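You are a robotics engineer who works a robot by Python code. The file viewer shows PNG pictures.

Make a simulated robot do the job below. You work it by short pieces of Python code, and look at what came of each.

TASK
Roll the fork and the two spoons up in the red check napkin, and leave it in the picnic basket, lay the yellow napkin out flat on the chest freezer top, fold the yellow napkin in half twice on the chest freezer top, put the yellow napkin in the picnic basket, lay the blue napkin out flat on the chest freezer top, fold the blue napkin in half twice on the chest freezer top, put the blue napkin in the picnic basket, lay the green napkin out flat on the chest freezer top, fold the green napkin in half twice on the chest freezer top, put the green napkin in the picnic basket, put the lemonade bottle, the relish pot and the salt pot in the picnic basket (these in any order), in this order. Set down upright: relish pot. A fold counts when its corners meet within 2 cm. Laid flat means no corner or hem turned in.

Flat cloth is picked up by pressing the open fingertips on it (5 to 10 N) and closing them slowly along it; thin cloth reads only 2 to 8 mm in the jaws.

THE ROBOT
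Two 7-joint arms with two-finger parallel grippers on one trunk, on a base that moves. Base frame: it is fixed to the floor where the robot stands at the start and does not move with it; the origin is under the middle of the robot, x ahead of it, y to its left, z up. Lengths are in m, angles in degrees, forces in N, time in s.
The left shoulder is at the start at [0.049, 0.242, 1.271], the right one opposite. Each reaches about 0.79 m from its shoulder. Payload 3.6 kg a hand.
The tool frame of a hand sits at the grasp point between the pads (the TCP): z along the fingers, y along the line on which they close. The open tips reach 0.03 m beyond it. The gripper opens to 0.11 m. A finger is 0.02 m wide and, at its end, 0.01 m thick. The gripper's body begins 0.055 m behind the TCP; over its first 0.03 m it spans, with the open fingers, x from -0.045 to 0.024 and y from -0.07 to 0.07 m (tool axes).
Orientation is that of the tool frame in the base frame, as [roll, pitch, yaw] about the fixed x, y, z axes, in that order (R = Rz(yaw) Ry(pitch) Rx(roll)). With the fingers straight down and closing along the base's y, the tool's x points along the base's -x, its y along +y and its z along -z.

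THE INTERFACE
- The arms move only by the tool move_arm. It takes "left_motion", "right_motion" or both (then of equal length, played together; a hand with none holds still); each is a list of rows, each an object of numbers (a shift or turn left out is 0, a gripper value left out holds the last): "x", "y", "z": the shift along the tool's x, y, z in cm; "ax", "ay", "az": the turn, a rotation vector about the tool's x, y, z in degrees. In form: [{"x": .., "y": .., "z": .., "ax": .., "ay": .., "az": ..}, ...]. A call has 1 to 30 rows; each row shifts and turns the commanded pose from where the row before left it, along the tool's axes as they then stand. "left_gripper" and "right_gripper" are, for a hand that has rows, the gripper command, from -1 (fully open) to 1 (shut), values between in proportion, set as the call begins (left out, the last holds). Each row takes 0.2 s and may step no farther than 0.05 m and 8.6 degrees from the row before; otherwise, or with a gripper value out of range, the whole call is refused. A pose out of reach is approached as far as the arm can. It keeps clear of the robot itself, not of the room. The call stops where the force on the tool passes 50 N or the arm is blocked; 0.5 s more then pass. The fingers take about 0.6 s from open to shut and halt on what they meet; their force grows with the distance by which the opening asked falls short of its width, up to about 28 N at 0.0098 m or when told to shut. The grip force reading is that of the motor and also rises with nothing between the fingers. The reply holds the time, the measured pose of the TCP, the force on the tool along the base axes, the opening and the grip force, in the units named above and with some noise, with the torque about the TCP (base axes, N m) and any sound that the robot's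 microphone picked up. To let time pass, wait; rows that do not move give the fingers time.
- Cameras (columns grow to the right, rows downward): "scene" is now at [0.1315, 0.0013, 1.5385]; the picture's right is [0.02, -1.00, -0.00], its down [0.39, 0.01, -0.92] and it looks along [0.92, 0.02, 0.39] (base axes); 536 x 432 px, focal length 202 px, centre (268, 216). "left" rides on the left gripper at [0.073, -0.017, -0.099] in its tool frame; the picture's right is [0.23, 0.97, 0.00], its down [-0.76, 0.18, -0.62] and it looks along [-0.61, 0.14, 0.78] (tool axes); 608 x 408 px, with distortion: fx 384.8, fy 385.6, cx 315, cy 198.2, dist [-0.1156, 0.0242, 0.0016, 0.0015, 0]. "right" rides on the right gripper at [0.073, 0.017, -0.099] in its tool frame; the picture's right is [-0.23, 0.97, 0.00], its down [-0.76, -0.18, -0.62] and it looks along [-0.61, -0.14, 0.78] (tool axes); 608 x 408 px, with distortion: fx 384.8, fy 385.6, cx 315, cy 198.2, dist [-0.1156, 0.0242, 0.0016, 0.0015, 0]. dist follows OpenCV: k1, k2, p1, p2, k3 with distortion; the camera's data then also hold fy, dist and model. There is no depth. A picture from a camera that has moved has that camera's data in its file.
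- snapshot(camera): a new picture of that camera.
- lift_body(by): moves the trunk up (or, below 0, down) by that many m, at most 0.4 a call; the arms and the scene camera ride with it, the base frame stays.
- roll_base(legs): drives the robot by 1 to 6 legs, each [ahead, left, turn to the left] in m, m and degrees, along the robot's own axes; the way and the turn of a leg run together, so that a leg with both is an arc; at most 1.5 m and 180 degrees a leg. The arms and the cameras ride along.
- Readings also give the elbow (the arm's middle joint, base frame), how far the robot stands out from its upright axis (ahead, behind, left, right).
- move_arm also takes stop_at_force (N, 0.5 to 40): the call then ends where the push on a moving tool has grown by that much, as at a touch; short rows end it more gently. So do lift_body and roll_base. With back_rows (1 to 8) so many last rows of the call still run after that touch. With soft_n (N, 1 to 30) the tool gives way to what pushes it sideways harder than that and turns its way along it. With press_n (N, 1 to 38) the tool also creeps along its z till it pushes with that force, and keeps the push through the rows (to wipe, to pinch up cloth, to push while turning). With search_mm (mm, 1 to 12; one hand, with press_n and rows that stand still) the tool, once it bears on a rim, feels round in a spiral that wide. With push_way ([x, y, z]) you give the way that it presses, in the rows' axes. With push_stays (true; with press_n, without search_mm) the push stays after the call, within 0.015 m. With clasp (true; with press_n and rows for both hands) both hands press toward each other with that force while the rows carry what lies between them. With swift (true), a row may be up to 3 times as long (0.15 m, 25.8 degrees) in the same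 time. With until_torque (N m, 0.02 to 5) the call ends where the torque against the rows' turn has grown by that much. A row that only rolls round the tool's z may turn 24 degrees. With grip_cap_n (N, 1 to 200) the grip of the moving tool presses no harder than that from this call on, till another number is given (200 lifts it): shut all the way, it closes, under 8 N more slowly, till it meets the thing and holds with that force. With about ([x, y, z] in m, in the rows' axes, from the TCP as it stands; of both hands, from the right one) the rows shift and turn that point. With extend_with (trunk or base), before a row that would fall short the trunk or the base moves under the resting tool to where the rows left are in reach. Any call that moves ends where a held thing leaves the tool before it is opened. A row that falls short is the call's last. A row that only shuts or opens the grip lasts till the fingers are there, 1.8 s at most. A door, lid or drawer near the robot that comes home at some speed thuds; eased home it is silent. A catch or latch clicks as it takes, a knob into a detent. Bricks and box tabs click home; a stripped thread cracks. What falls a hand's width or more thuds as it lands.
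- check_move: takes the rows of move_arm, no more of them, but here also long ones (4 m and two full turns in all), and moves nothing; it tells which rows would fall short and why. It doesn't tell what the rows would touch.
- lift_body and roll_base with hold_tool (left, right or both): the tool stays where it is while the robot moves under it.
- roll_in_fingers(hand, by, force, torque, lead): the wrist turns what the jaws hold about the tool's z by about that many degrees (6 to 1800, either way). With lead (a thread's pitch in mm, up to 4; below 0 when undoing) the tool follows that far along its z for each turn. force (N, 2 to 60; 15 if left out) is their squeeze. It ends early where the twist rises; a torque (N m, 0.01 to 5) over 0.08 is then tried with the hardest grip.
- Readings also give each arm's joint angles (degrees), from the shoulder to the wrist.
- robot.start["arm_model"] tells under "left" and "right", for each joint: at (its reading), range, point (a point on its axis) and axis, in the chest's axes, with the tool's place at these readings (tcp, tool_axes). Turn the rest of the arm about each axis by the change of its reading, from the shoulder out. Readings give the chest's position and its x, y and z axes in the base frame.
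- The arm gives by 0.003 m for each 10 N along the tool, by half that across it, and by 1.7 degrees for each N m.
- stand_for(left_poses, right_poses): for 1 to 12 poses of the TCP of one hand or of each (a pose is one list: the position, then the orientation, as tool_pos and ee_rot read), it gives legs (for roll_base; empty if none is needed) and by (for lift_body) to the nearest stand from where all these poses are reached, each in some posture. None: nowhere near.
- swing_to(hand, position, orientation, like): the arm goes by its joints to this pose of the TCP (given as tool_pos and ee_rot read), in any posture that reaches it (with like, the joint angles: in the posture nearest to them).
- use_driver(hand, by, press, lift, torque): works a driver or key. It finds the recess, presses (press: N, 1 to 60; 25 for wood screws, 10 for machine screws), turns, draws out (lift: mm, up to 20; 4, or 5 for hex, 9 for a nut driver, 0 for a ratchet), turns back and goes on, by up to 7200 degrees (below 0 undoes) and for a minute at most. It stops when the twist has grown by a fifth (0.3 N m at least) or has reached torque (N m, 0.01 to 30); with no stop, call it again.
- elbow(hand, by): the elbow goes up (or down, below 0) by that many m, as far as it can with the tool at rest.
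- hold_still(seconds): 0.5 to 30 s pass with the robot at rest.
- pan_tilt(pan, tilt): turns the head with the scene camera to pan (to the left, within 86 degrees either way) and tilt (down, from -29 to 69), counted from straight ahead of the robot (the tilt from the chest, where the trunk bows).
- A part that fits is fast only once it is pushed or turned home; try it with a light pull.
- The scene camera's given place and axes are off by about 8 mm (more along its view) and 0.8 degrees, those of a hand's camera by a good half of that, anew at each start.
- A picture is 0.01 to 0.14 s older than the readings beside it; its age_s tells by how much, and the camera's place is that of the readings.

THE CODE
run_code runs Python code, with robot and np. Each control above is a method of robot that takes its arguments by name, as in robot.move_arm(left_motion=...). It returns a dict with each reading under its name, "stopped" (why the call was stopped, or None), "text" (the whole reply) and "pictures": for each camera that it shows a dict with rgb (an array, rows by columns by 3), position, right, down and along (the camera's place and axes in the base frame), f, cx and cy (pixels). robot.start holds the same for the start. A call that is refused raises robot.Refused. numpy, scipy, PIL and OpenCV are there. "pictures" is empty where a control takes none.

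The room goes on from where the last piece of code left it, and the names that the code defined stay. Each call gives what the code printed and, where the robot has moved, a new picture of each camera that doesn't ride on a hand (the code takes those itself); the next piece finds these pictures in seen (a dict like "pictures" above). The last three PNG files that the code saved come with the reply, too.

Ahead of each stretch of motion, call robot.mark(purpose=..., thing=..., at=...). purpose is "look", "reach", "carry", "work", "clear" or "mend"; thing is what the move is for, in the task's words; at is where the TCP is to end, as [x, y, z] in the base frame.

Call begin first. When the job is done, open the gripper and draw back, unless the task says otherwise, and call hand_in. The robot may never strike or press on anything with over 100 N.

Request:
begin()

```text
The code runs in /workdir/runs/start0.
time: 0.0
left_tool_pos: [0.436, 0.1221, 1.001]
left_ee_rot: [179.6, 0.2, -179.8]
left_contact_force: [0.0, 0.0, 0.0]
left_torque: [0.0, 0.0, 0.0]
left_finger_gap: 0.11
left_grip_force: 0.0
left_joint angles: [97.7, 30.7, -108.6, 105.0, -117.6, 87.1, -131.0]
left_elbow: [0.332, 0.3769, 1.2771]
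right_tool_pos: [0.3079, -0.6201, 0.9964]
right_ee_rot: [179.8, -0.2, -179.9]
right_contact_force: [0.0, 0.0, 0.0]
right_torque: [0.0, 0.0, 0.0]
right_finger_gap: 0.11
right_grip_force: 0.0
right_joint angles: [62.3, 13.1, 77.8, 89.7, 71.2, 137.0, 34.0]
right_elbow: [0.304, -0.34, 1.117]
trunk travel left (down, up): [-0.386, 0.377]
robot x, y, heading: [-0.0035, -0.0011, 0.1]
stands out: [0.49, 0.27, 0.44, 0.69]
chest position: [0.03, -0.0001, 1.2727]
chest axes: [[0.9966, 0.0, -0.0818], [0.0, 1.0, 0.0001], [0.0818, -0.0001, 0.9966]]
head pan, tilt: [1.0, -22.8]
at 0 s; pictures: scene
```

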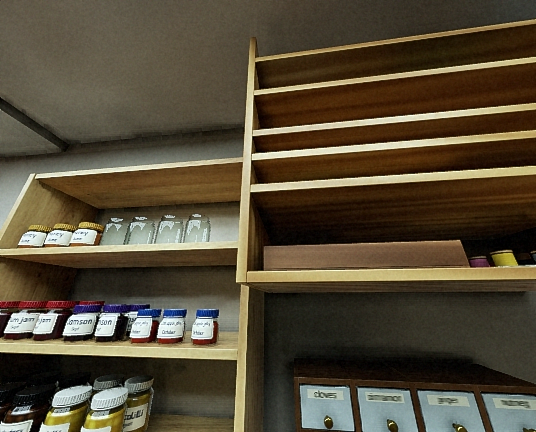

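```python
import json
print({k:v for k,v in robot.start.items() if k not in ('pictures',)}.keys())
print(robot.start['arm_model'])
print([m for m in dir(robot) if not m.startswith('_')])
robot.mark(purpose="look", thing="chest freezer top", at=[0.436,0.122,1.0])
r=robot.pan_tilt(pan=0,tilt=45)
print(r['text'])
```

```text
dict_keys(['stopped', 'text', 'time', 'left_tool_pos', 'left_ee_rot', 'left_contact_force', 'left_torque', 'left_finger_gap', 'left_grip_force', 'left_joint angles', 'left_elbow', 'right_tool_pos', 'right_ee_rot', 'right_contact_force', 'right_torque', 'right_finger_gap', 'right_grip_force', 'right_joint angles', 'right_elbow', 'trunk travel left (down, up)', 'robot x, y, heading', 'stands out', 'chest position', 'chest axes', 'head pan, tilt', 'arm_model'])
{'left': {'at': [97.71, 30.74, -108.57, 105.03, -117.63, 87.07, -130.99], 'range': [[-66.0, 170.0], [-23.0, 147.0], [-147.0, 147.0], [2.0, 144.0], [-164.0, 164.0], [-164.0, 164.0], [-172.0, 172.0]], 'point': [[0.0194, 0.1738, 0.0002], [0.0194, 0.2419, 0.0002], [0.0991, 0.2897, 0.011], [0.3003, 0.3776, 0.029], [0.3545, 0.3011, 0.0053], [0.4101, 0.121, -0.0479], [0.4148, 0.1214, -0.1027]], 'axis': [[0.0, -1.0, 0.0001], [-0.1347, 0.0001, 0.9909], [-0.8517, -0.5112, -0.1157], [-0.0337, 0.2736, -0.9613], [-0.2842, 0.9195, 0.2717], [0.6065, 0.5666, 0.5578], [-0.0852, -0.0069, 0.9963]], 'slides': [False, False, False, False, False, False, False], 'tcp': [0.4263, 0.1223, -0.2372], 'tool_axes': [[-0.9964, -0.0032, -0.0852], [-0.0037, 1.0, 0.0066], [0.0852, 0.0069, -0.9963]]}, 'right': {'at': [62.29, 13.06, 77.76, 89.71, 71.24, 136.98, 33.96], 'range': [[-66.0, 170.0], [-23.0, 147.0], [-147.0, 147.0], [2.0, 144.0], [-164.0, 164.0], [-164.0, 164.0], [-172.0, 172.0]], 'point': [[0.0194, -0.1735, 0.0002], [0.0194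, -0.2416, 0.0003], [0.1001, -0.2627, -0.0421], [0.2857, -0.3398, -0.1325], [0.3023, -0.4341, -0.1192], [0.2842, -0.6208, -0.0628], [0.2885, -0.6206, -0.1176]], 'axis': [[0.0, -1.0, 0.0001], [-0.4647, -0.0001, -0.8855], [0.8626, -0.226, -0.4526], [-0.4965, -0.2066, -0.8431], [-0.0926, -0.9531, 0.2881], [0.5231, -0.7156, -0.463], [0.0789, 0.0037, -0.9969]], 'slides': [False, False, False, False, False, False, False], 'tcp': [0.2991, -0.6201, -0.2522], 'tool_axes': [[-0.9969, -0.0016, -0.0789], [-0.0019, 1.0, 0.0035], [0.0789, 0.0037, -0.9969]]}}
['Refused', 'start']
time: 1.8
left_tool_pos: [0.4359, 0.1221, 1.001]
left_ee_rot: [179.6, 0.2, -179.8]
left_contact_force: [0.0, 0.0, 0.0]
left_torque: [0.0, 0.0, 0.0]
left_finger_gap: 0.11
left_grip_force: 0.0
left_joint angles: [97.7, 30.7, -108.6, 105.0, -117.6, 87.1, -131.0]
left_elbow: [0.332, 0.3769, 1.2771]
right_tool_pos: [0.3079, -0.6201, 0.9964]
right_ee_rot: [179.8, -0.2, -179.9]
right_contact_force: [-0.1, -0.1, 0.1]
right_torque: [0.01, -0.01, 0.0]
right_finger_gap: 0.11
right_grip_force: 0.0
right_joint angles: [62.3, 13.1, 77.8, 89.7, 71.2, 137.0, 34.0]
right_elbow: [0.304, -0.34, 1.117]
trunk travel left (down, up): [-0.386, 0.377]
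robot x, y, heading: [-0.0035, -0.0011, 0.1]
stands out: [0.49, 0.27, 0.44, 0.69]
chest position: [0.03, -0.0001, 1.2727]
chest axes: [[0.9966, 0.0, -0.0818], [0.0, 1.0, 0.0001], [0.0818, -0.0001, 0.9966]]
head pan, tilt: [0.0, 45.0]
at 2 s; pictures: scene
```

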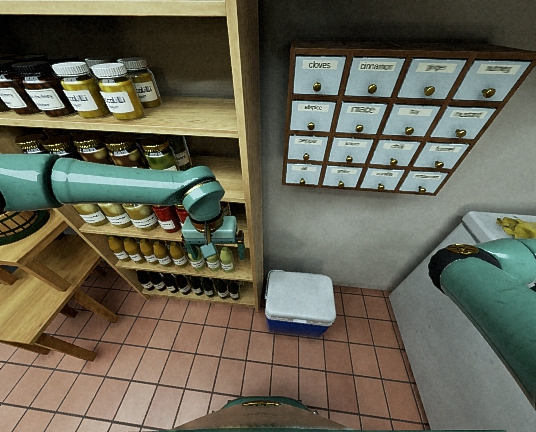

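```python
from PIL import Image
import cv2
def save(p,name,s=2):
    im=Image.fromarray(p['rgb']); im=im.resize((im.width*s,im.height*s),Image.LANCZOS); im.save(name)
P={}
r=robot.pan_tilt(pan=-75,tilt=40)
P['r']=robot.snapshot(camera='scene')
print(P['r'].keys())
P['r']=P['r']['pictures']['scene'] if 'pictures' in P['r'] else P['r']
print({k:v for k,v in P['r'].items() if k!='rgb'})
save(P['r'],'a.png')
for c in ('left','right'):
    P[c]=robot.snapshot(camera=c)['pictures'][c]; save(P[c],c+'.png',1)
    print({k:v for k,v in P[c].items() if k!='rgb'})
```

```text
dict_keys(['stopped', 'text', 'taken', 'pictures'])
{'position': array([ 0.0726, -0.09  ,  1.431 ]), 'right': array([-9.659e-01, -2.588e-01,  4.000e-04]), 'down': array([-0.1668,  0.6216, -0.7654]), 'along': array([ 0.1978, -0.7394, -0.6436]), 'f': 202.0, 'cx': 268.0, 'cy': 216.0, 'age_s': 0.02}
{'position': array([0.3608, 0.1042, 1.1007]), 'right': array([-0.2321,  0.9727,  0.0067]), 'down': array([0.7581, 0.1766, 0.6278]), 'along': array([ 0.6094,  0.1508, -0.7784]), 'f': 384.8, 'cx': 315.0, 'cy': 198.2, 'fy': 385.6, 'dist': array([-0.1156,  0.0242,  0.0016,  0.0015,  0.    ]), 'model': 'radial', 'age_s': 0.044}
{'position': array([ 0.2347, -0.6031,  1.0954]), 'right': array([0.2241, 0.9745, 0.004 ]), 'down': array([ 0.7635, -0.1781,  0.6207]), 'along': array([ 0.6057, -0.1362, -0.7841]), 'f': 384.8, 'cx': 315.0, 'cy': 198.2, 'fy': 385.6, 'dist': array([-0.1156,  0.0242,  0.0016,  0.0015,  0.    ]), 'model': 'radial', 'age_s': 0.049}
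at 4 s; pictures: scene, a.png, left.png, right.png
```

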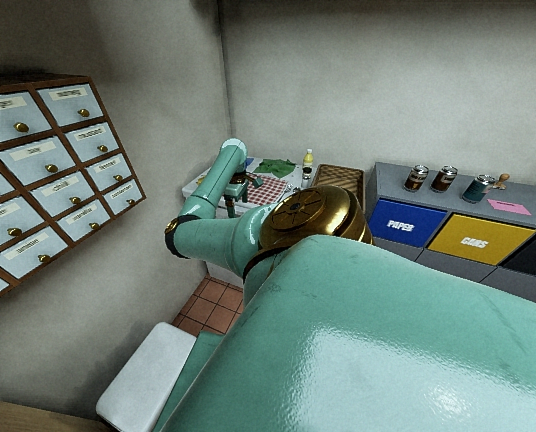

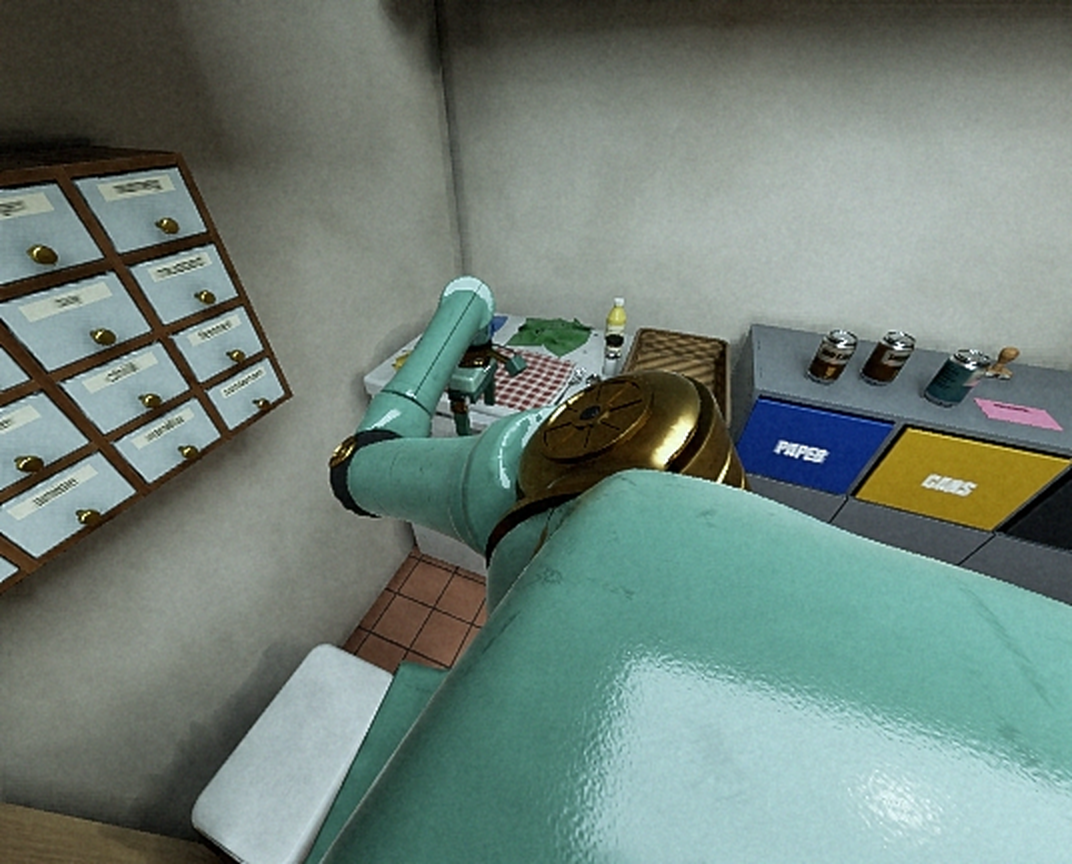

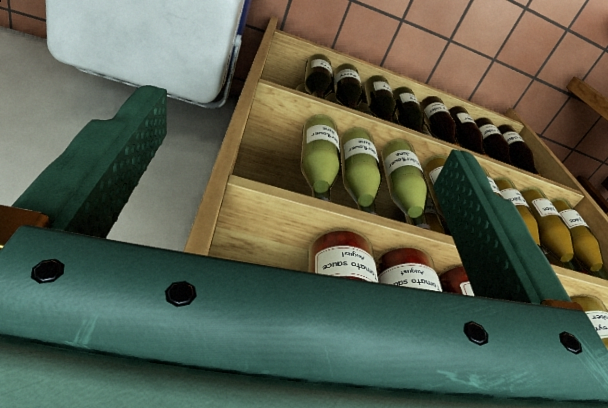

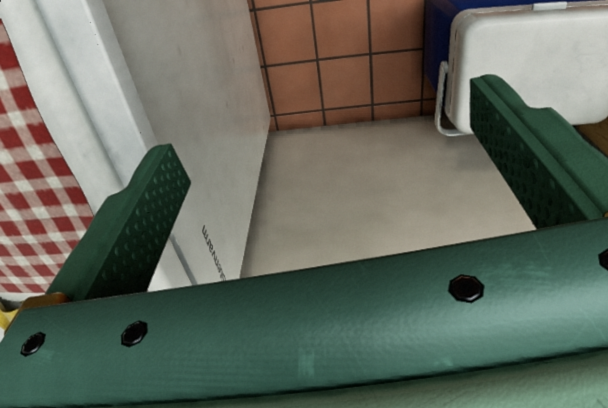

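```python
from scipy.spatial.transform import Rotation as Rot
def snap(c='scene'):
    return robot.snapshot(camera=c)['pictures'][c]
def ray(p,u,v):
    if 'dist' in p:
        K=np.array([[p['f'],0,p['cx']],[0,p['fy'],p['cy']],[0,0,1]])
        x,y=cv2.undistortPointsIter(np.array([[[u,v]]],float),K,np.array(p['dist'],float),None,None,(3,40,1e-9))[0,0]
    else:
        x=(u-p['cx'])/p['f']; y=(v-p['cy'])/p['f']
    d=np.array(p['along'])+x*np.array(p['right'])+y*np.array(p['down'])
    return np.array(p['position'],float),d/np.linalg.norm(d)
def hit(p,u,v,z):
    o,d=ray(p,u,v); return o+d*(z-o[2])/d[2]
def proj(p,X):
    X=np.atleast_2d(np.array(X,float))-np.array(p['position'])
    c=np.stack([X@np.array(p['right']),X@np.array(p['down']),X@np.array(p['along'])],1)
    x=c[:,0]/c[:,2]; y=c[:,1]/c[:,2]
    if 'dist' in p:
        k1,k2,p1,p2,k3=p['dist']; r2=x*x+y*y; s=1+k1*r2+k2*r2*r2
        x,y=x*s+2*p1*x*y+p2*(r2+2*x*x), y*s+p1*(r2+2*y*y)+2*p2*x*y
    out=np.stack([x*p['f']+p['cx'],y*p.get('fy',p['f'])+p['cy']],1)
    out[c[:,2]<=0.01]=-1e4
    if 'dist' in p: out[r2>2.2]=-1e4
    return out
def tri(obs):
    A=np.zeros((3,3));b=np.zeros(3)
    rs=[ray(*o) for o in obs]
    for o,d in rs:
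        M=np.eye(3)-np.outer(d,d);A+=M;b+=M@o
    X=np.linalg.solve(A,b)
    return X,[round(float(np.linalg.norm(np.cross(X-o,d))),4) for o,d in rs]
np.set_printoptions(precision=4,suppress=True,linewidth=160)
pr=P['r']
for uv in [(207,276),(186,311),(162,322),(97,403)]: print(uv,hit(pr,*uv,0))
for z in (0.8,0.85,0.9):
  print(z,[hit(pr,*uv,z) for uv in [(182,190),(246,157),(301,165),(260,210),(320,165),(365,171),(376,163),(380,198),(500,222)]])
print(hit(P['right'],272,130,0),hit(P['right'],250,0,0),hit(P['right'],430,115,0))
r=robot.pan_tilt(pan=80,tilt=45)
P['l']=snap(); save(P['l'],'a.png')
```

```text
(207, 276) [ 0.7953 -0.873   0.    ]
(186, 311) [ 0.8018 -0.5776  0.    ]
(162, 322) [ 0.9173 -0.4697  0.    ]
(97, 403) [ 0.9836 -0.0317  0.    ]
0.8 [array([ 0.8022, -0.9108,  0.8   ]), array([ 0.6009, -1.431 ,  0.8   ]), array([ 0.1877, -1.4053,  0.8   ]), array([ 0.3175, -0.8498,  0.8   ]), array([ 0.0604, -1.4395,  0.8   ]), array([-0.2328, -1.4272,  0.8   ]), array([-0.3193, -1.574 ,  0.8   ]), array([-0.2816, -1.1194,  0.8   ]), array([-0.7959, -1.0548,  0.8   ])]
0.85 [array([ 0.7444, -0.8457,  0.85  ]), array([ 0.559 , -1.3247,  0.85  ]), array([ 0.1786, -1.3011,  0.85  ]), array([ 0.2981, -0.7896,  0.85  ]), array([ 0.0613, -1.3326,  0.85  ]), array([-0.2086, -1.3212,  0.85  ]), array([-0.2882, -1.4564,  0.85  ]), array([-0.2536, -1.0378,  0.85  ]), array([-0.7271, -0.9784,  0.85  ])]
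0.9 [array([ 0.6866, -0.7807,  0.9   ]), array([ 0.5172, -1.2185,  0.9   ]), array([ 0.1694, -1.1969,  0.9   ]), array([ 0.2787, -0.7294,  0.9   ]), array([ 0.0623, -1.2257,  0.9   ]), array([-0.1844, -1.2153,  0.9   ]), array([-0.2572, -1.3389,  0.9   ]), array([-0.2255, -0.9562,  0.9   ]), array([-0.6583, -0.9019,  0.9   ])]
[ 0.7788 -0.8651  0.    ] [ 0.3904 -0.8116  0.    ] [ 0.838  -0.3665  0.    ]
at 6 s; pictures: scene, a.png
```

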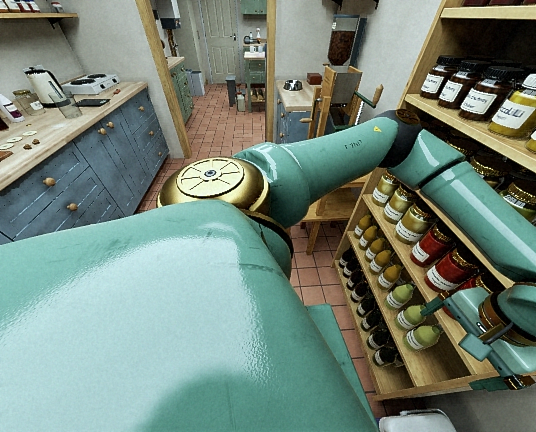

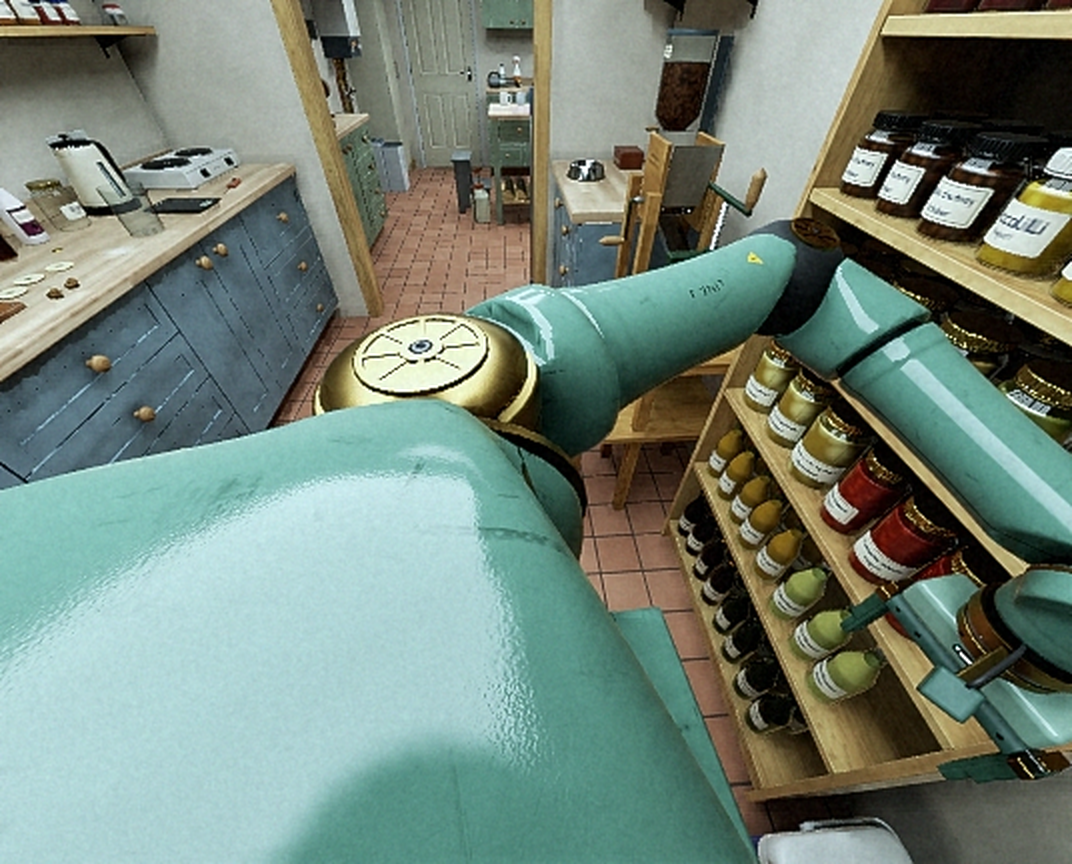

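```python
pl=P['l']
for uv in [(333,267),(374,400),(168,157),(135,210),(310,254)]: print(uv,hit(pl,*uv,0))
print([hit(pl,*uv,0.9) for uv in [(147,83),(0,189)]])
r=robot.pan_tilt(pan=-45,tilt=42)
P['m']=snap(); save(P['m'],'a.png')
```

```text
(333, 267) [0.721 0.834 0.   ]
(374, 400) [0.6191 0.0567 0.    ]
(168, 157) [-0.8696  2.8953  0.    ]
(135, 210) [-1.0184  1.8154  0.    ]
(310, 254) [0.5803 0.9841 0.    ]
[array([-0.7728,  2.8251,  0.9   ]), array([-0.9339,  0.9611,  0.9   ])]
at 9 s; pictures: scene, a.png
```

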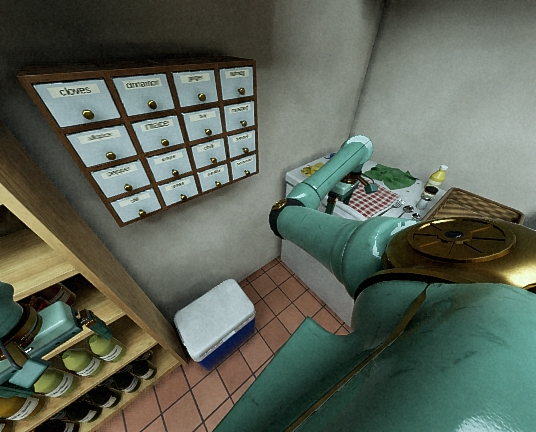

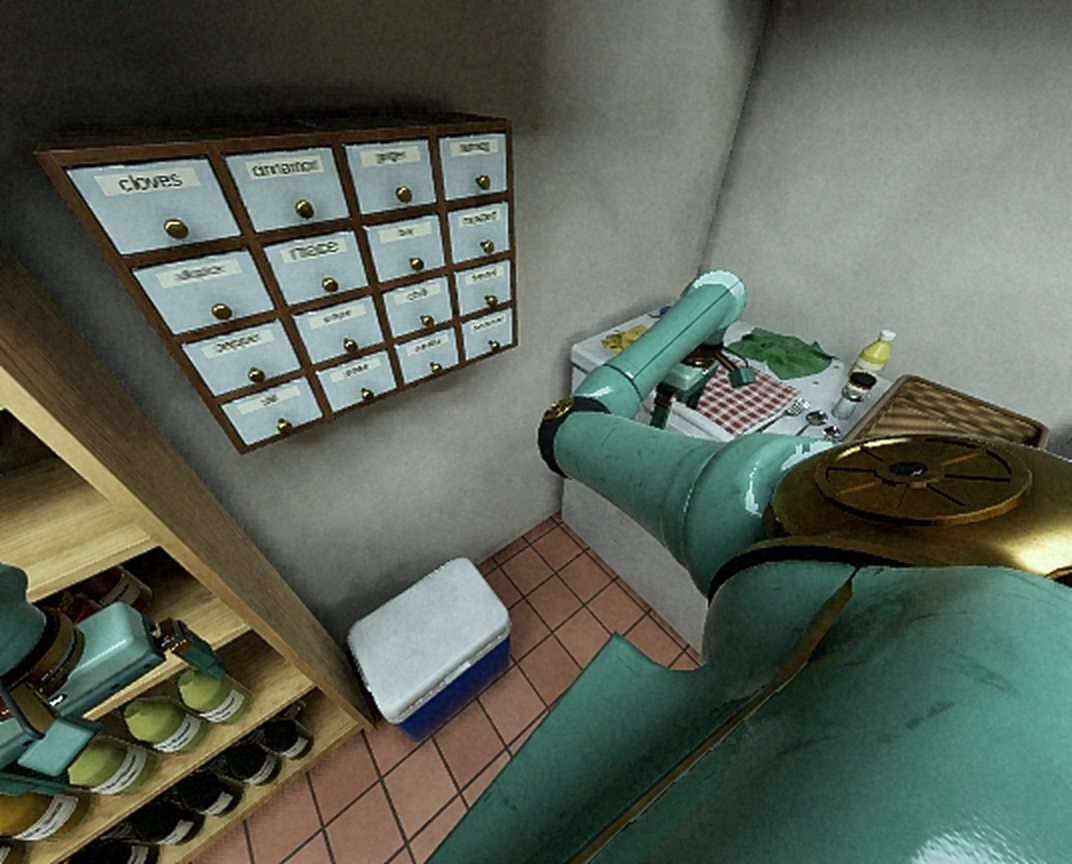

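```python
pm=P['m']
for uv in [(281,259),(351,328),(188,364),(240,283),(305,280),(207,370),(256,332)]: print(uv,hit(pm,*uv,0))
for z in (0.8,0.85,0.9):
  print(z,[hit(pm,*uv,z) for uv in [(286,174),(366,219),(451,188),(523,214),(420,222)]])
print(tri([(pm,286,174),(pr,182,190)]))
# spice cabinet
print(tri([(pm,258,173),(pr,145,198)]),tri([(pm,256,60),(pr,91,77)]))
# floor ortho
def ortho(p,z,x0,x1,y0,y1,res=0.004):
    xs=np.arange(x1,x0,-res); ys=np.arange(y1,y0,-res)
    X,Y=np.meshgrid(xs,ys,indexing='ij')
    uv=proj(p,np.stack([X.ravel(),Y.ravel(),np.full(X.size,z)],1)).astype(np.float32)
    return cv2.remap(p['rgb'],uv[:,0].reshape(X.shape),uv[:,1].reshape(X.shape),cv2.INTER_CUBIC)
Image.fromarray(ortho(pm,0,-0.2,1.2,-1.3,0.7,0.002)).save('a.png')
```

```text
(281, 259) [ 0.7648 -0.8743  0.    ]
(351, 328) [ 0.0749 -0.7942  0.    ]
(188, 364) [0.6509 0.0554 0.    ]
(240, 283) [ 0.838  -0.4851  0.    ]
(305, 280) [ 0.4991 -0.86    0.    ]
(207, 370) [ 0.5482 -0.0072  0.    ]
(256, 332) [ 0.4963 -0.3393  0.    ]
0.8 [array([ 0.7944, -0.9   ,  0.8   ]), array([ 0.2737, -0.8581,  0.8   ]), array([ 0.0571, -1.4271,  0.8   ]), array([-0.2314, -1.4118,  0.8   ]), array([ 0.0933, -1.0105,  0.8   ])]
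0.85 [array([ 0.7401, -0.8335,  0.85  ]), array([ 0.2609, -0.7949,  0.85  ]), array([ 0.0616, -1.3186,  0.85  ]), array([-0.2039, -1.3045,  0.85  ]), array([ 0.0949, -0.9352,  0.85  ])]
0.9 [array([ 0.6858, -0.7669,  0.9   ]), array([ 0.2481, -0.7317,  0.9   ]), array([ 0.0661, -1.2101,  0.9   ]), array([-0.1765, -1.1972,  0.9   ]), array([ 0.0965, -0.8598,  0.9   ])]
(array([ 0.7973, -0.9043,  0.8009]), [0.0034, 0.0034])
(array([ 0.6744, -0.5679,  0.9953]), [0.003, 0.003]) (array([ 0.6996, -0.5988,  1.3671]), [0.0005, 0.0005])
at 9 s; pictures: a.png
```

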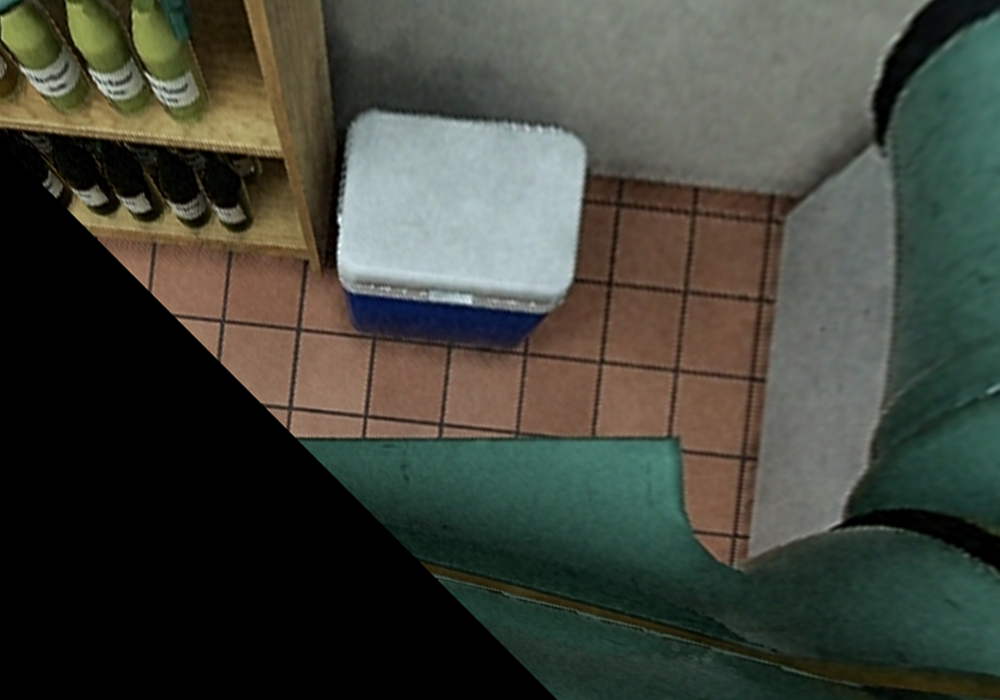

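```python
robot.mark(purpose="reach", thing="chest freezer top", at=[0.12,-0.62,1.0])
r=robot.roll_base(legs=[[0,0,-96.6],[0.18,0.08,0]])
print(r['text'])
r=robot.pan_tilt(pan=0,tilt=40)
P['a']=snap(); save(P['a'],'a.png',3)
```

```text
time: 15.8
left_tool_pos: [0.1366, -0.6371, 1.0016]
left_ee_rot: [179.6, 0.2, 84.3]
left_contact_force: [0.2, -0.1, -0.3]
left_torque: [0.01, 0.02, 0.01]
left_finger_gap: 0.11
left_grip_force: 0.1
left_joint angles: [97.7, 30.8, -108.6, 105.1, -117.6, 87.1, -131.0]
left_elbow: [0.4019, -0.56, 1.277]
right_tool_pos: [-0.5888, -0.434, 0.9967]
right_ee_rot: [179.8, -0.2, 84.2]
right_contact_force: [0.3, 0.4, -0.1]
right_torque: [-0.06, 0.05, 0.0]
right_finger_gap: 0.11
right_grip_force: 0.0
right_joint angles: [62.3, 13.0, 77.8, 89.7, 71.2, 137.0, 33.9]
right_elbow: [-0.309, -0.459, 1.117]
trunk travel left (down, up): [-0.386, 0.377]
robot x, y, heading: [0.0594, -0.1951, -96.1]
stands out: [0.49, 0.33, 0.44, 0.69]
chest position: [0.0564, -0.221, 1.2727]
chest axes: [[-0.1021, -0.9915, -0.0812], [0.9947, -0.1025, 0.0004], [-0.0087, -0.0808, 0.9967]]
head pan, tilt: [-45.0, 42.1]
at 17 s; pictures: scene, a.png
```

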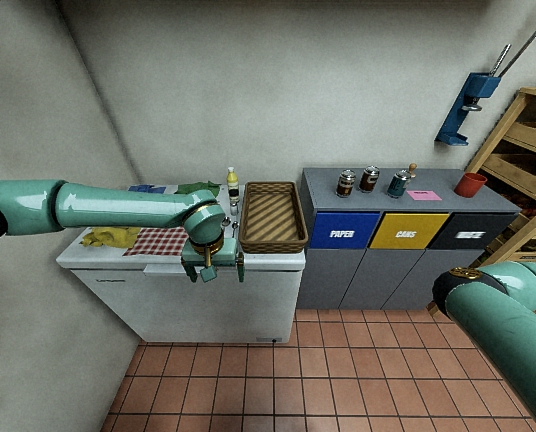

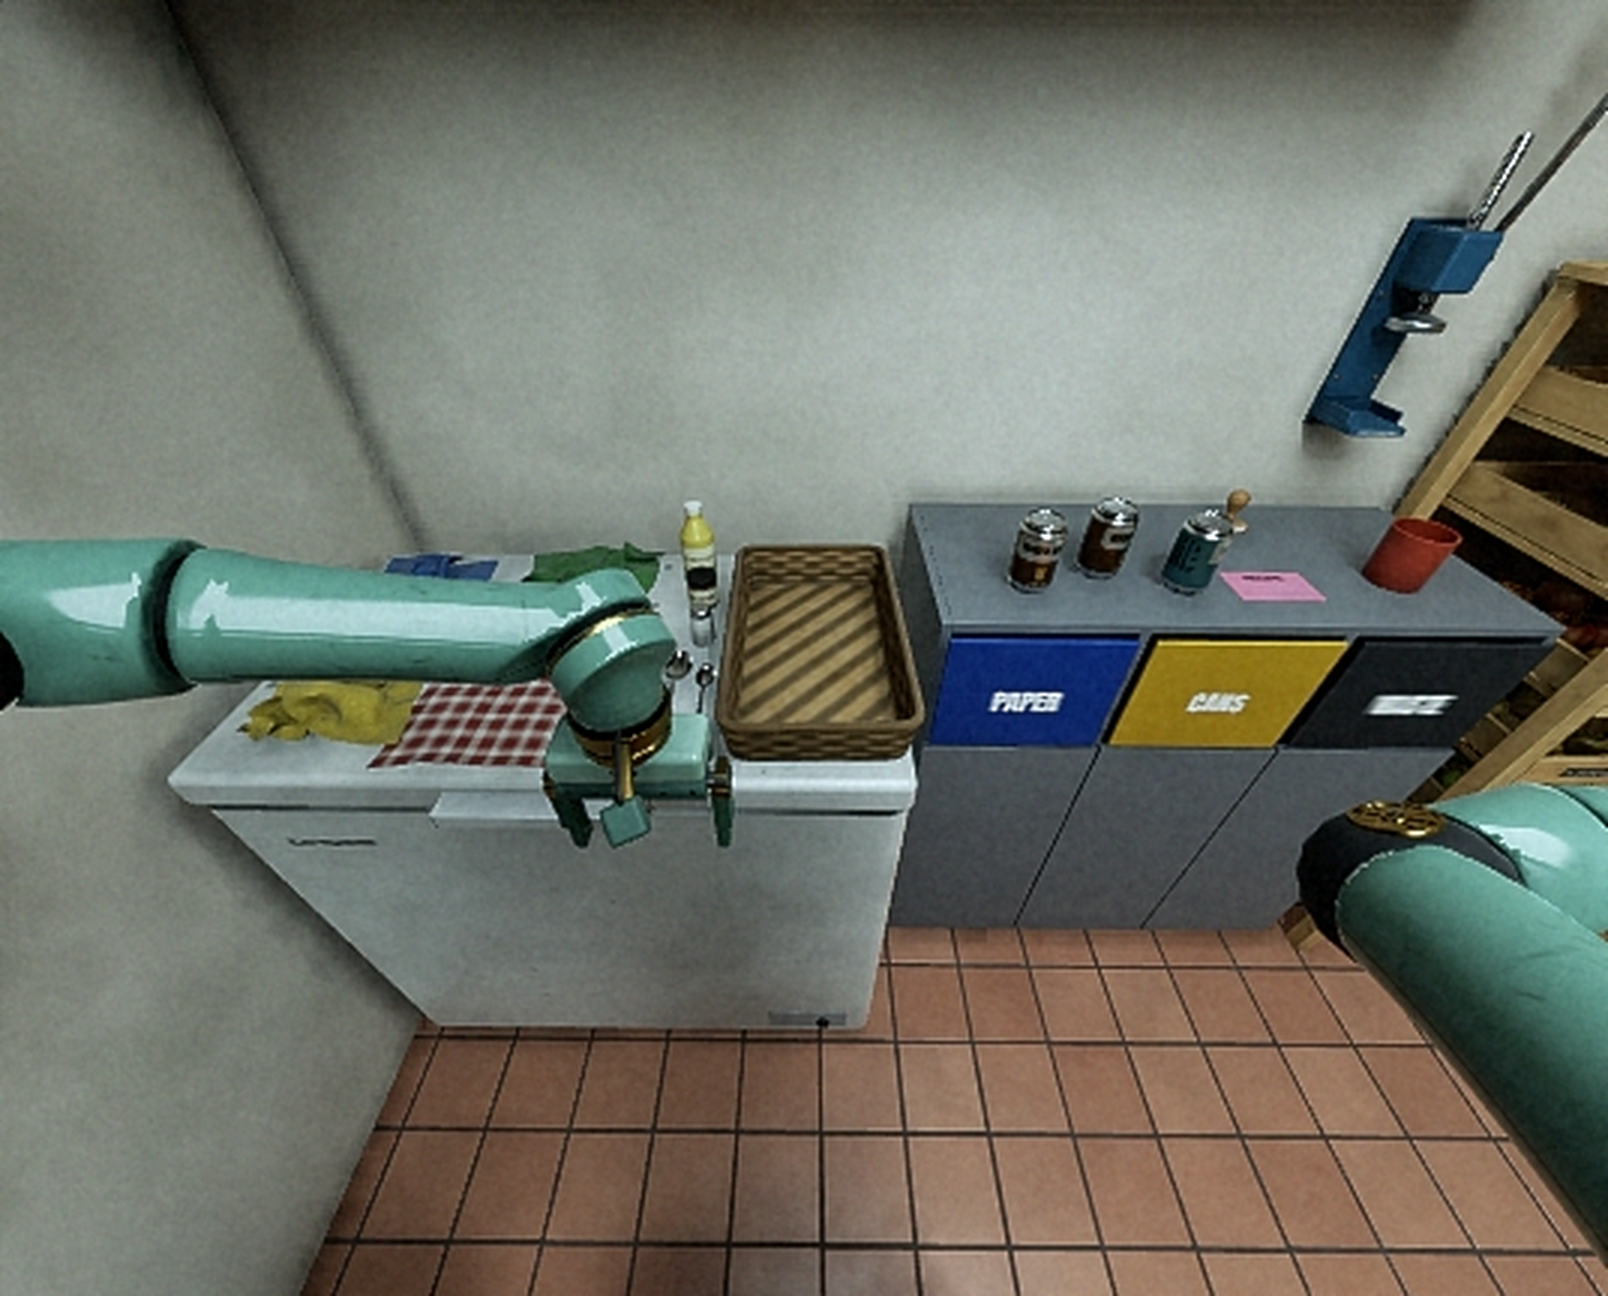

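```python
pa=P['a']
A=hit(pa,430/3,1024/3,0);B=hit(pa,863/3,1027/3,0);print(A,B,np.degrees(np.arctan2(*(A-B)[[1,0]])))
A=hit(pa,330/3,1243/3,0);B=hit(pa,1570/3,1250/3,0);print(A,B,np.degrees(np.arctan2(*(A-B)[[1,0]])))
print(tri([(pa,168/3,780/3),(pm,286,174),(pr,182,190)]))
print(tri([(pa,693/3,507/3),(pm,443.5,167),(pr,309.5,150.5)]))
HD=-96.3
RW=Rot.from_euler('z',HD,degrees=True).as_matrix()  # W->base
def toW(p): return RW.T@np.array(p,float)
def toB(p): return RW@np.array(p,float)
def camW(p):
    q=dict(p)
    for k in ('position','right','down','along'): q[k]=toW(p[k])
    return q
def snapW(c='scene'): return camW(snap(c))
qa=camW(pa); qm=camW(pm); qr=camW(pr)
print('robot',toW([0.0594,-0.1951,0]))
for uv in [(430,1024),(863,1027),(415,1035),(300,1295),(890,926)]: print(uv,hit(qa,uv[0]/3,uv[1]/3,0))
for z in (0.80,0.82,0.85):
    print(z,[hit(qa,uv[0]/3,uv[1]/3,z) for uv in [(168,780),(913,785),(378,555),(730,553),(368,768)]])
print(toW(tri([(pa,168/3,780/3),(pm,286,174),(pr,182,190)])[0]))
print('cabinet',toW([0.6744,-0.5679,0.9953]),toW([ 0.6996, -0.5988,  1.3671]),'cooler',toW([ 0.4963,-0.3393,0]),toW([0.5482,-0.0072,0]))
```

```text
[ 0.7831 -0.8812  0.    ] [-0.1257 -0.7819 -0.    ] -6.2335327823511815
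[ 0.8295 -0.5526  0.    ] [-1.2496 -0.33    0.    ] -6.109506563713199
(array([ 0.7767, -0.879 ,  0.8218]), [0.0039, 0.0051, 0.0024])
(array([ 0.1379, -1.3051,  0.9453]), [0.0001, 0.0022, 0.0023])
robot [0.1874 0.0805 0.    ]
(430, 1024) [0.7899 0.8751 0.    ]
(863, 1027) [ 0.791  -0.0391 -0.    ]
(415, 1035) [0.7692 0.8965 0.    ]
(300, 1295) [0.3979 0.8971 0.    ]
(890, 926) [ 1.0054 -0.1176  0.    ]
0.8 [array([0.8076, 0.9034, 0.8   ]), array([ 0.8067, -0.054 ,  0.8   ]), array([1.3587, 0.9341, 0.8   ]), array([1.3713, 0.2367, 0.8   ]), array([0.8289, 0.6569, 0.8   ])]
0.82 [array([0.7924, 0.8773, 0.82  ]), array([ 0.7915, -0.0497,  0.82  ]), array([1.3259, 0.9071, 0.82  ]), array([1.3381, 0.2318, 0.82  ]), array([0.8129, 0.6387, 0.82  ])]
0.85 [array([0.7694, 0.8382, 0.85  ]), array([ 0.7686, -0.0433,  0.85  ]), array([1.2768, 0.8666, 0.85  ]), array([1.2884, 0.2244, 0.85  ]), array([0.789 , 0.6113, 0.85  ])]
[0.7884 0.8684 0.8218]
cabinet [0.4905 0.7326 0.9953] [0.5184 0.7611 1.3671] cooler [0.2828 0.5305 0.    ] [-0.053   0.5457  0.    ]
at 17 s; pictures: none, as the robot has not moved
```

```python
robot.mark(purpose="look", thing="floor in front of the chest freezer", at=[0.1366,-0.6371,1.0])
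r=robot.pan_tilt(pan=20,tilt=68)
qd=snapW(); save(qd,'a.png',2)
S=r
print(r['text'])
print(robot.stand_for(left_poses=[list(toB([1.25,0.75,0.85]))+[180,0,180+HD]]))
print(robot.stand_for(left_poses=[list(toB([1.15,0.65,0.85]))+[180,0,180+HD],list(toB([0.85,0.65,0.85]))+[180,0,180+HD]],right_poses=[list(toB([1.15,0.35,0.85]))+[180,0,180+HD],list(toB([0.85,0.35,0.85]))+[180,0,180+HD]]))
```

```text
time: 18.7
left_tool_pos: [0.1367, -0.6375, 1.0012]
left_ee_rot: [179.6, 0.1, 84.3]
left_contact_force: [0.3, 0.0, -0.3]
left_torque: [-0.01, 0.04, 0.01]
left_finger_gap: 0.11
left_grip_force: 0.1
left_joint angles: [97.7, 30.8, -108.6, 105.1, -117.6, 87.1, -130.9]
left_elbow: [0.401, -0.56, 1.277]
right_tool_pos: [-0.5887, -0.4344, 0.9966]
right_ee_rot: [179.8, -0.2, 84.2]
right_contact_force: [0.0, 0.1, -0.1]
right_torque: [-0.02, 0.01, 0.0]
right_finger_gap: 0.11
right_grip_force: 0.2
right_joint angles: [62.3, 13.0, 77.8, 89.7, 71.2, 137.0, 33.9]
right_elbow: [-0.309, -0.459, 1.117]
trunk travel left (down, up): [-0.386, 0.377]
robot x, y, heading: [0.0593, -0.1949, -96.1]
stands out: [0.49, 0.33, 0.44, 0.69]
chest position: [0.0566, -0.2215, 1.2726]
chest axes: [[-0.1021, -0.9914, -0.0818], [0.9947, -0.1025, 0.0001], [-0.0085, -0.0814, 0.9966]]
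head pan, tilt: [19.9, 68.0]
{'stopped': None, 'text': 'legs: None\nby: None', 'legs': None, 'by': None, 'pictures': {}}
{'stopped': None, 'text': 'legs: None\nby: None', 'legs': None, 'by': None, 'pictures': {}}
at 19 s; pictures: scene, a.png
```

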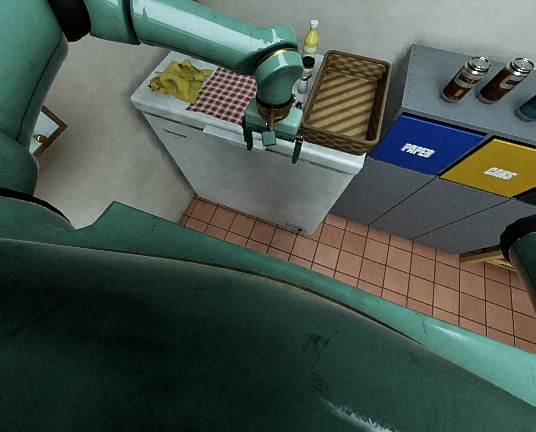

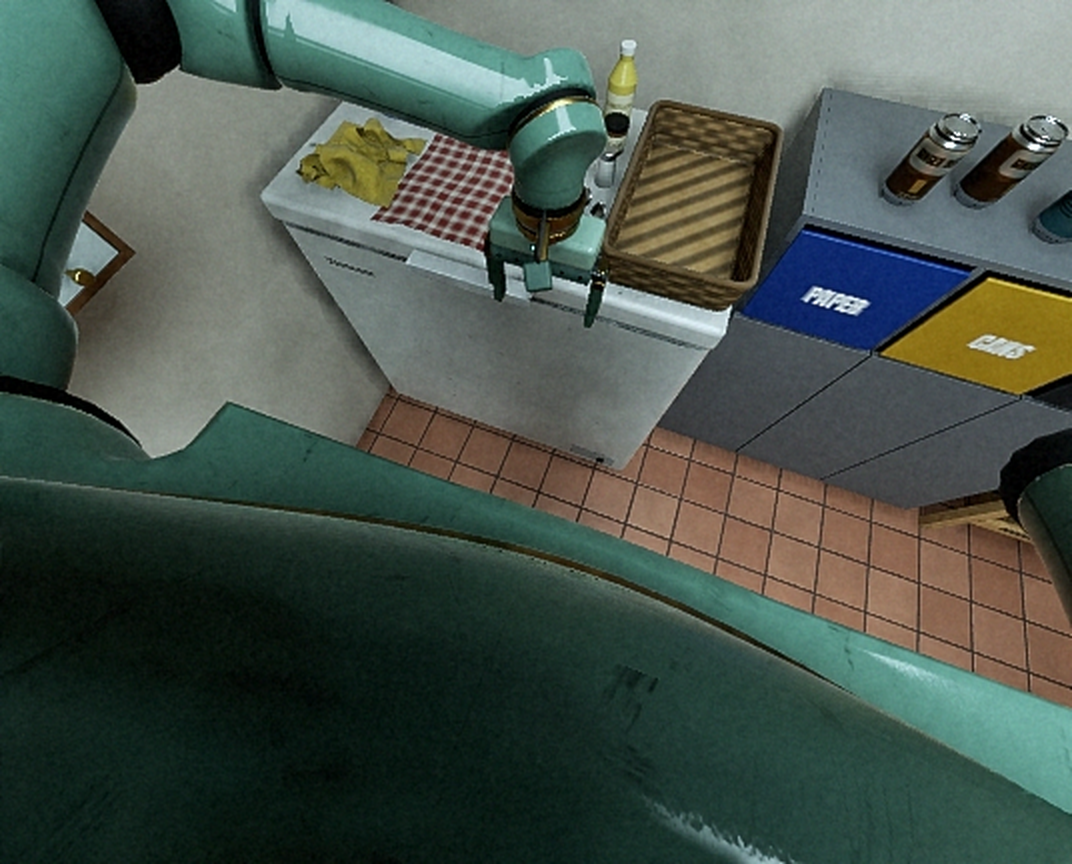

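```python
def sf(L=None,R=None,yaw=180):
    kw={}
    if L: kw['left_poses']=[list(map(float,toB(p)))+[180,0,(yaw+HD+180)%360-180] for p in L]
    if R: kw['right_poses']=[list(map(float,toB(p)))+[180,0,(yaw+HD+180)%360-180] for p in R]
    r=robot.stand_for(**kw); return r['legs'],r['by']
for p in [(0.85,0.3),(0.85,0.5),(0.85,0.7),(0.95,0.5),(1.0,0.5),(1.05,0.5),(1.1,0.5),(1.15,0.5),(1.2,0.5),(1.25,0.5),(1.0,0.75),(1.1,0.75),(1.2,0.75),(1.2,0.3),(1.25,0.1)]:
    print(p,'L',sf(L=[[*p,0.85]]),'R',sf(R=[[*p,0.85]]))
```

```text
(0.85, 0.3) L ([[0.075, 0.0, 0.0]], -0.2) R ([[0.15, 0.15, 0.0]], -0.3)
(0.85, 0.5) L ([[0.15, 0.075, 0.0]], -0.1) R ([[0.15, 0.15, 0.0], [0.0, 0.0, 30.0]], -0.3)
(0.85, 0.7) L ([[0.15, 0.15, 0.0]], -0.2) R ([[0.225, 0.15, 0.0], [0.0, 0.0, 60.0]], -0.3)
(0.95, 0.5) L ([[0.15, 0.075, 0.0]], -0.3) R ([[0.3, 0.225, 0.0], [0.0, 0.0, 30.0]], -0.1)
(1.0, 0.5) L ([[0.3, 0.075, 0.0]], -0.1) R ([[0.3, 0.225, 0.0], [0.0, 0.0, 30.0]], -0.2)
(1.05, 0.5) L ([[0.3, 0.075, 0.0]], -0.2) R ([[0.3, 0.225, 0.0], [0.0, 0.0, 30.0]], -0.2)
(1.1, 0.5) L ([[0.3, 0.075, 0.0], [0.0, 0.0, -15.0]], -0.2) R ([[0.225, 0.15, 0.0], [0.0, 0.0, 60.0]], -0.3)
(1.15, 0.5) L ([[0.3, 0.075, 0.0], [0.0, 0.0, -15.0]], -0.3) R ([[0.3, 0.225, 0.0], [0.0, 0.0, 60.0]], -0.2)
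(1.2, 0.5) L ([[0.3, 0.225, 0.0], [0.0, 0.0, -30.0]], -0.2) R ([[0.3, 0.225, 0.0], [0.0, 0.0, 60.0]], -0.3)
(1.25, 0.5) L ([[0.3, 0.225, 0.0], [0.0, 0.0, -30.0]], -0.2) R ([[0.3, 0.225, 0.0], [0.0, 0.0, 60.0]], -0.3)
(1.0, 0.75) L ([[0.3, 0.225, 0.0]], -0.2) R ([[0.3, 0.225, 0.0], [0.0, 0.0, 60.0]], -0.3)
(1.1, 0.75) L ([[0.3, 0.225, 0.0], [0.0, 0.0, -30.0]], -0.2) R ([[0.3, 0.225, 0.0], [0.0, 0.0, 90.0]], -0.3)
(1.2, 0.75) L (None, None) R ([[0.3, 0.225, 0.0], [0.0, 0.0, 90.0]], -0.3)
(1.2, 0.3) L ([[0.3, 0.0, 0.0], [0.0, 0.0, -30.0]], -0.3) R ([[0.3, 0.075, 0.0], [0.0, 0.0, 60.0]], -0.2)
(1.25, 0.1) L ([[0.525, -0.45, 0.0]], -0.2) R ([[0.3, 0.0, 0.0], [0.0, 0.0, 60.0]], -0.3)
at 19 s; pictures: scene
```

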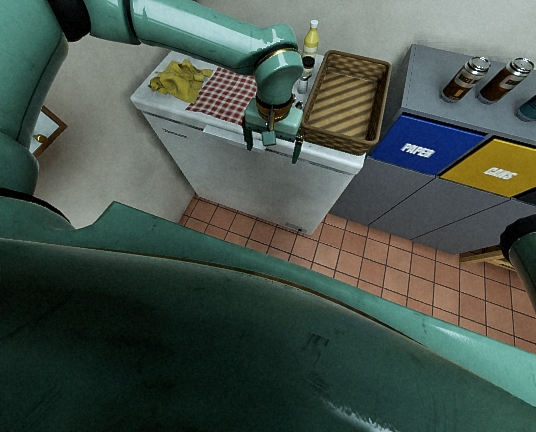

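```python
AM=robot.start['arm_model']
def rotm(a,th):
    return Rot.from_rotvec(np.array(a)/np.linalg.norm(a)*th).as_matrix()
_AX={h:[np.array(a)/np.linalg.norm(a) for a in AM[h]['axis']] for h in AM}
_PT={h:np.array(AM[h]['point']) for h in AM}
_K={h:[np.array([[0,-a[2],a[1]],[a[2],0,-a[0]],[-a[1],a[0],0]]) for a in _AX[h]] for h in AM}
def fk(h,q):
    m=AM[h]; R=np.eye(3); t=np.zeros(3); pts=[];axs=[]
    for i in range(7):
        p=_PT[h][i]; pts.append(R@p+t); axs.append(R@_AX[h][i])
        th=np.radians(q[i]-m['at'][i]); K=_K[h][i]
        Ri=np.eye(3)+np.sin(th)*K+(1-np.cos(th))*K@K
        t=t+R@(p-Ri@p); R=R@Ri
    return R@np.array(m['tcp'])+t, R@np.array(m['tool_axes']).T, np.array(pts), np.array(axs)
def chestW(S):
    return toW(S['chest position']), RW.T@np.array(S['chest axes']).T
def poseW(S,h):
    return toW(S[h+'_tool_pos']), RW.T@Rot.from_euler('xyz',S[h+'_ee_rot'],degrees=True).as_matrix()
c,Rc=chestW(S)
for h in ('left','right'):
    p,R,pts,_=fk(h,S[h+'_joint angles']); print(c+Rc@p,poseW(S,h)[0]); print(Rc@R-poseW(S,h)[1]); print(c+pts@Rc.T)
    print(np.linalg.norm(pts[3]-pts[1]),np.linalg.norm(pts[5]-pts[3]),np.linalg.norm(p-pts[5]))
def ik(h,p,R,q0,ch,iters=80,elb=None):
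    c,Rc=ch; p=Rc.T@(np.array(p)-c); R=Rc.T@R
    q=np.array(q0,float); rg=np.array(AM[h]['range'])
    for it in range(iters):
        pp,RR,pts,axs=fk(h,q)
        e=np.concatenate([p-pp,0.3*Rot.from_matrix(R@RR.T).as_rotvec()])
        if np.linalg.norm(e)<2e-4: break
        J=np.concatenate([np.cross(axs,pp-pts).T,0.3*axs.T])
        dq=J.T@np.linalg.solve(J@J.T+1e-4*np.eye(6),e)
        dq=np.degrees(dq); dq*=min(1,12/np.abs(dq).max())
        q=np.clip(q+dq,rg[:,0]+2,rg[:,1]-2)
    return q,float(np.linalg.norm(e)),c+pts@Rc.T
def TR(yaw=0,tilt=0,roll=0,tdir=None):
    """fingers down, tool x toward -X at yaw 0; tilt: fingers lean toward horizontal direction tdir (default yaw)"""
    R0=np.array([[-1,0,0],[0,1,0],[0,0,-1.]])
    R=Rot.from_euler('z',yaw,degrees=True).as_matrix()@Rot.from_euler('x',roll,degrees=True).as_matrix()@R0
    d=np.radians(yaw if tdir is None else tdir)
    return rotm([np.sin(d),-np.cos(d),0],np.radians(tilt))@R
print(TR(0,30)[:,2],TR(90,30)[:,2])
def orthoW(p,z,x0,x1,y0,y1,res=0.001,grid=0.05):
    im=ortho(p,z,x0,x1,y0,y1,res).copy()
    if grid:
        for x in np.arange(np.ceil(x0/grid)*grid,x1,grid):
            r=int(round((x1-x)/res)); cv2.line(im,(0,r),(12,r),(255,0,255),1); cv2.putText(im,'%.2f'%x,(14,r+4),0,0.38,(255,0,255),1)
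            for y in np.arange(np.ceil(y0/grid)*grid,y1,grid):
                cc=int(round((y1-y)/res)); cv2.drawMarker(im,(cc,r),(0,255,255),cv2.MARKER_CROSS,5,1)
        for y in np.arange(np.ceil(y0/grid)*grid,y1,grid):
            cc=int(round((y1-y)/res)); cv2.putText(im,'%.2f'%y,(cc-14,12),0,0.38,(255,0,255),1)
    return im
def so(p,name,z=0.82,box=(0.75,1.4,-0.1,0.92),res=0.001,grid=0.05):
    Image.fromarray(orthoW(p,z,*box,res,grid)).save(name)
so(qd,'a.png'); so(qa,'b.png'); so(qm,'c.png')
```

```text
[0.618  0.2063 1.0011] [0.6186 0.2058 1.0012]
[[-0.     -0.0018  0.0001]
 [-0.0019 -0.      0.0005]
 [-0.0001  0.0005  0.0001]]
[[0.232  0.2545 1.2712]
 [0.2315 0.3226 1.2712]
 [0.3115 0.3711 1.2755]
 [0.5127 0.4606 1.2769]
 [0.5653 0.3845 1.2488]
 [0.6176 0.2048 1.1911]
 [0.6177 0.2053 1.1361]]
0.3132869937966115 0.2895051129704112 0.18999636838957457
[ 0.4961 -0.5369  0.9964] [ 0.4964 -0.5375  0.9966]
[[-0.     -0.0015  0.0004]
 [-0.0015 -0.      0.0018]
 [-0.0005  0.0017  0.    ]]
[[ 0.2346 -0.0928  1.2712]
 [ 0.2351 -0.1609  1.2713]
 [ 0.3122 -0.1813  1.2224]
 [ 0.4904 -0.2569  1.1171]
 [ 0.5088 -0.3511  1.1289]
 [ 0.4968 -0.5379  1.1863]
 [ 0.4966 -0.5376  1.1314]]
0.3133604499637569 0.28951915236972253 0.18998647320376852
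[ 0.5    0.    -0.866] [ 0.     0.5   -0.866]
at 19 s; pictures: a.png, b.png, c.png
```

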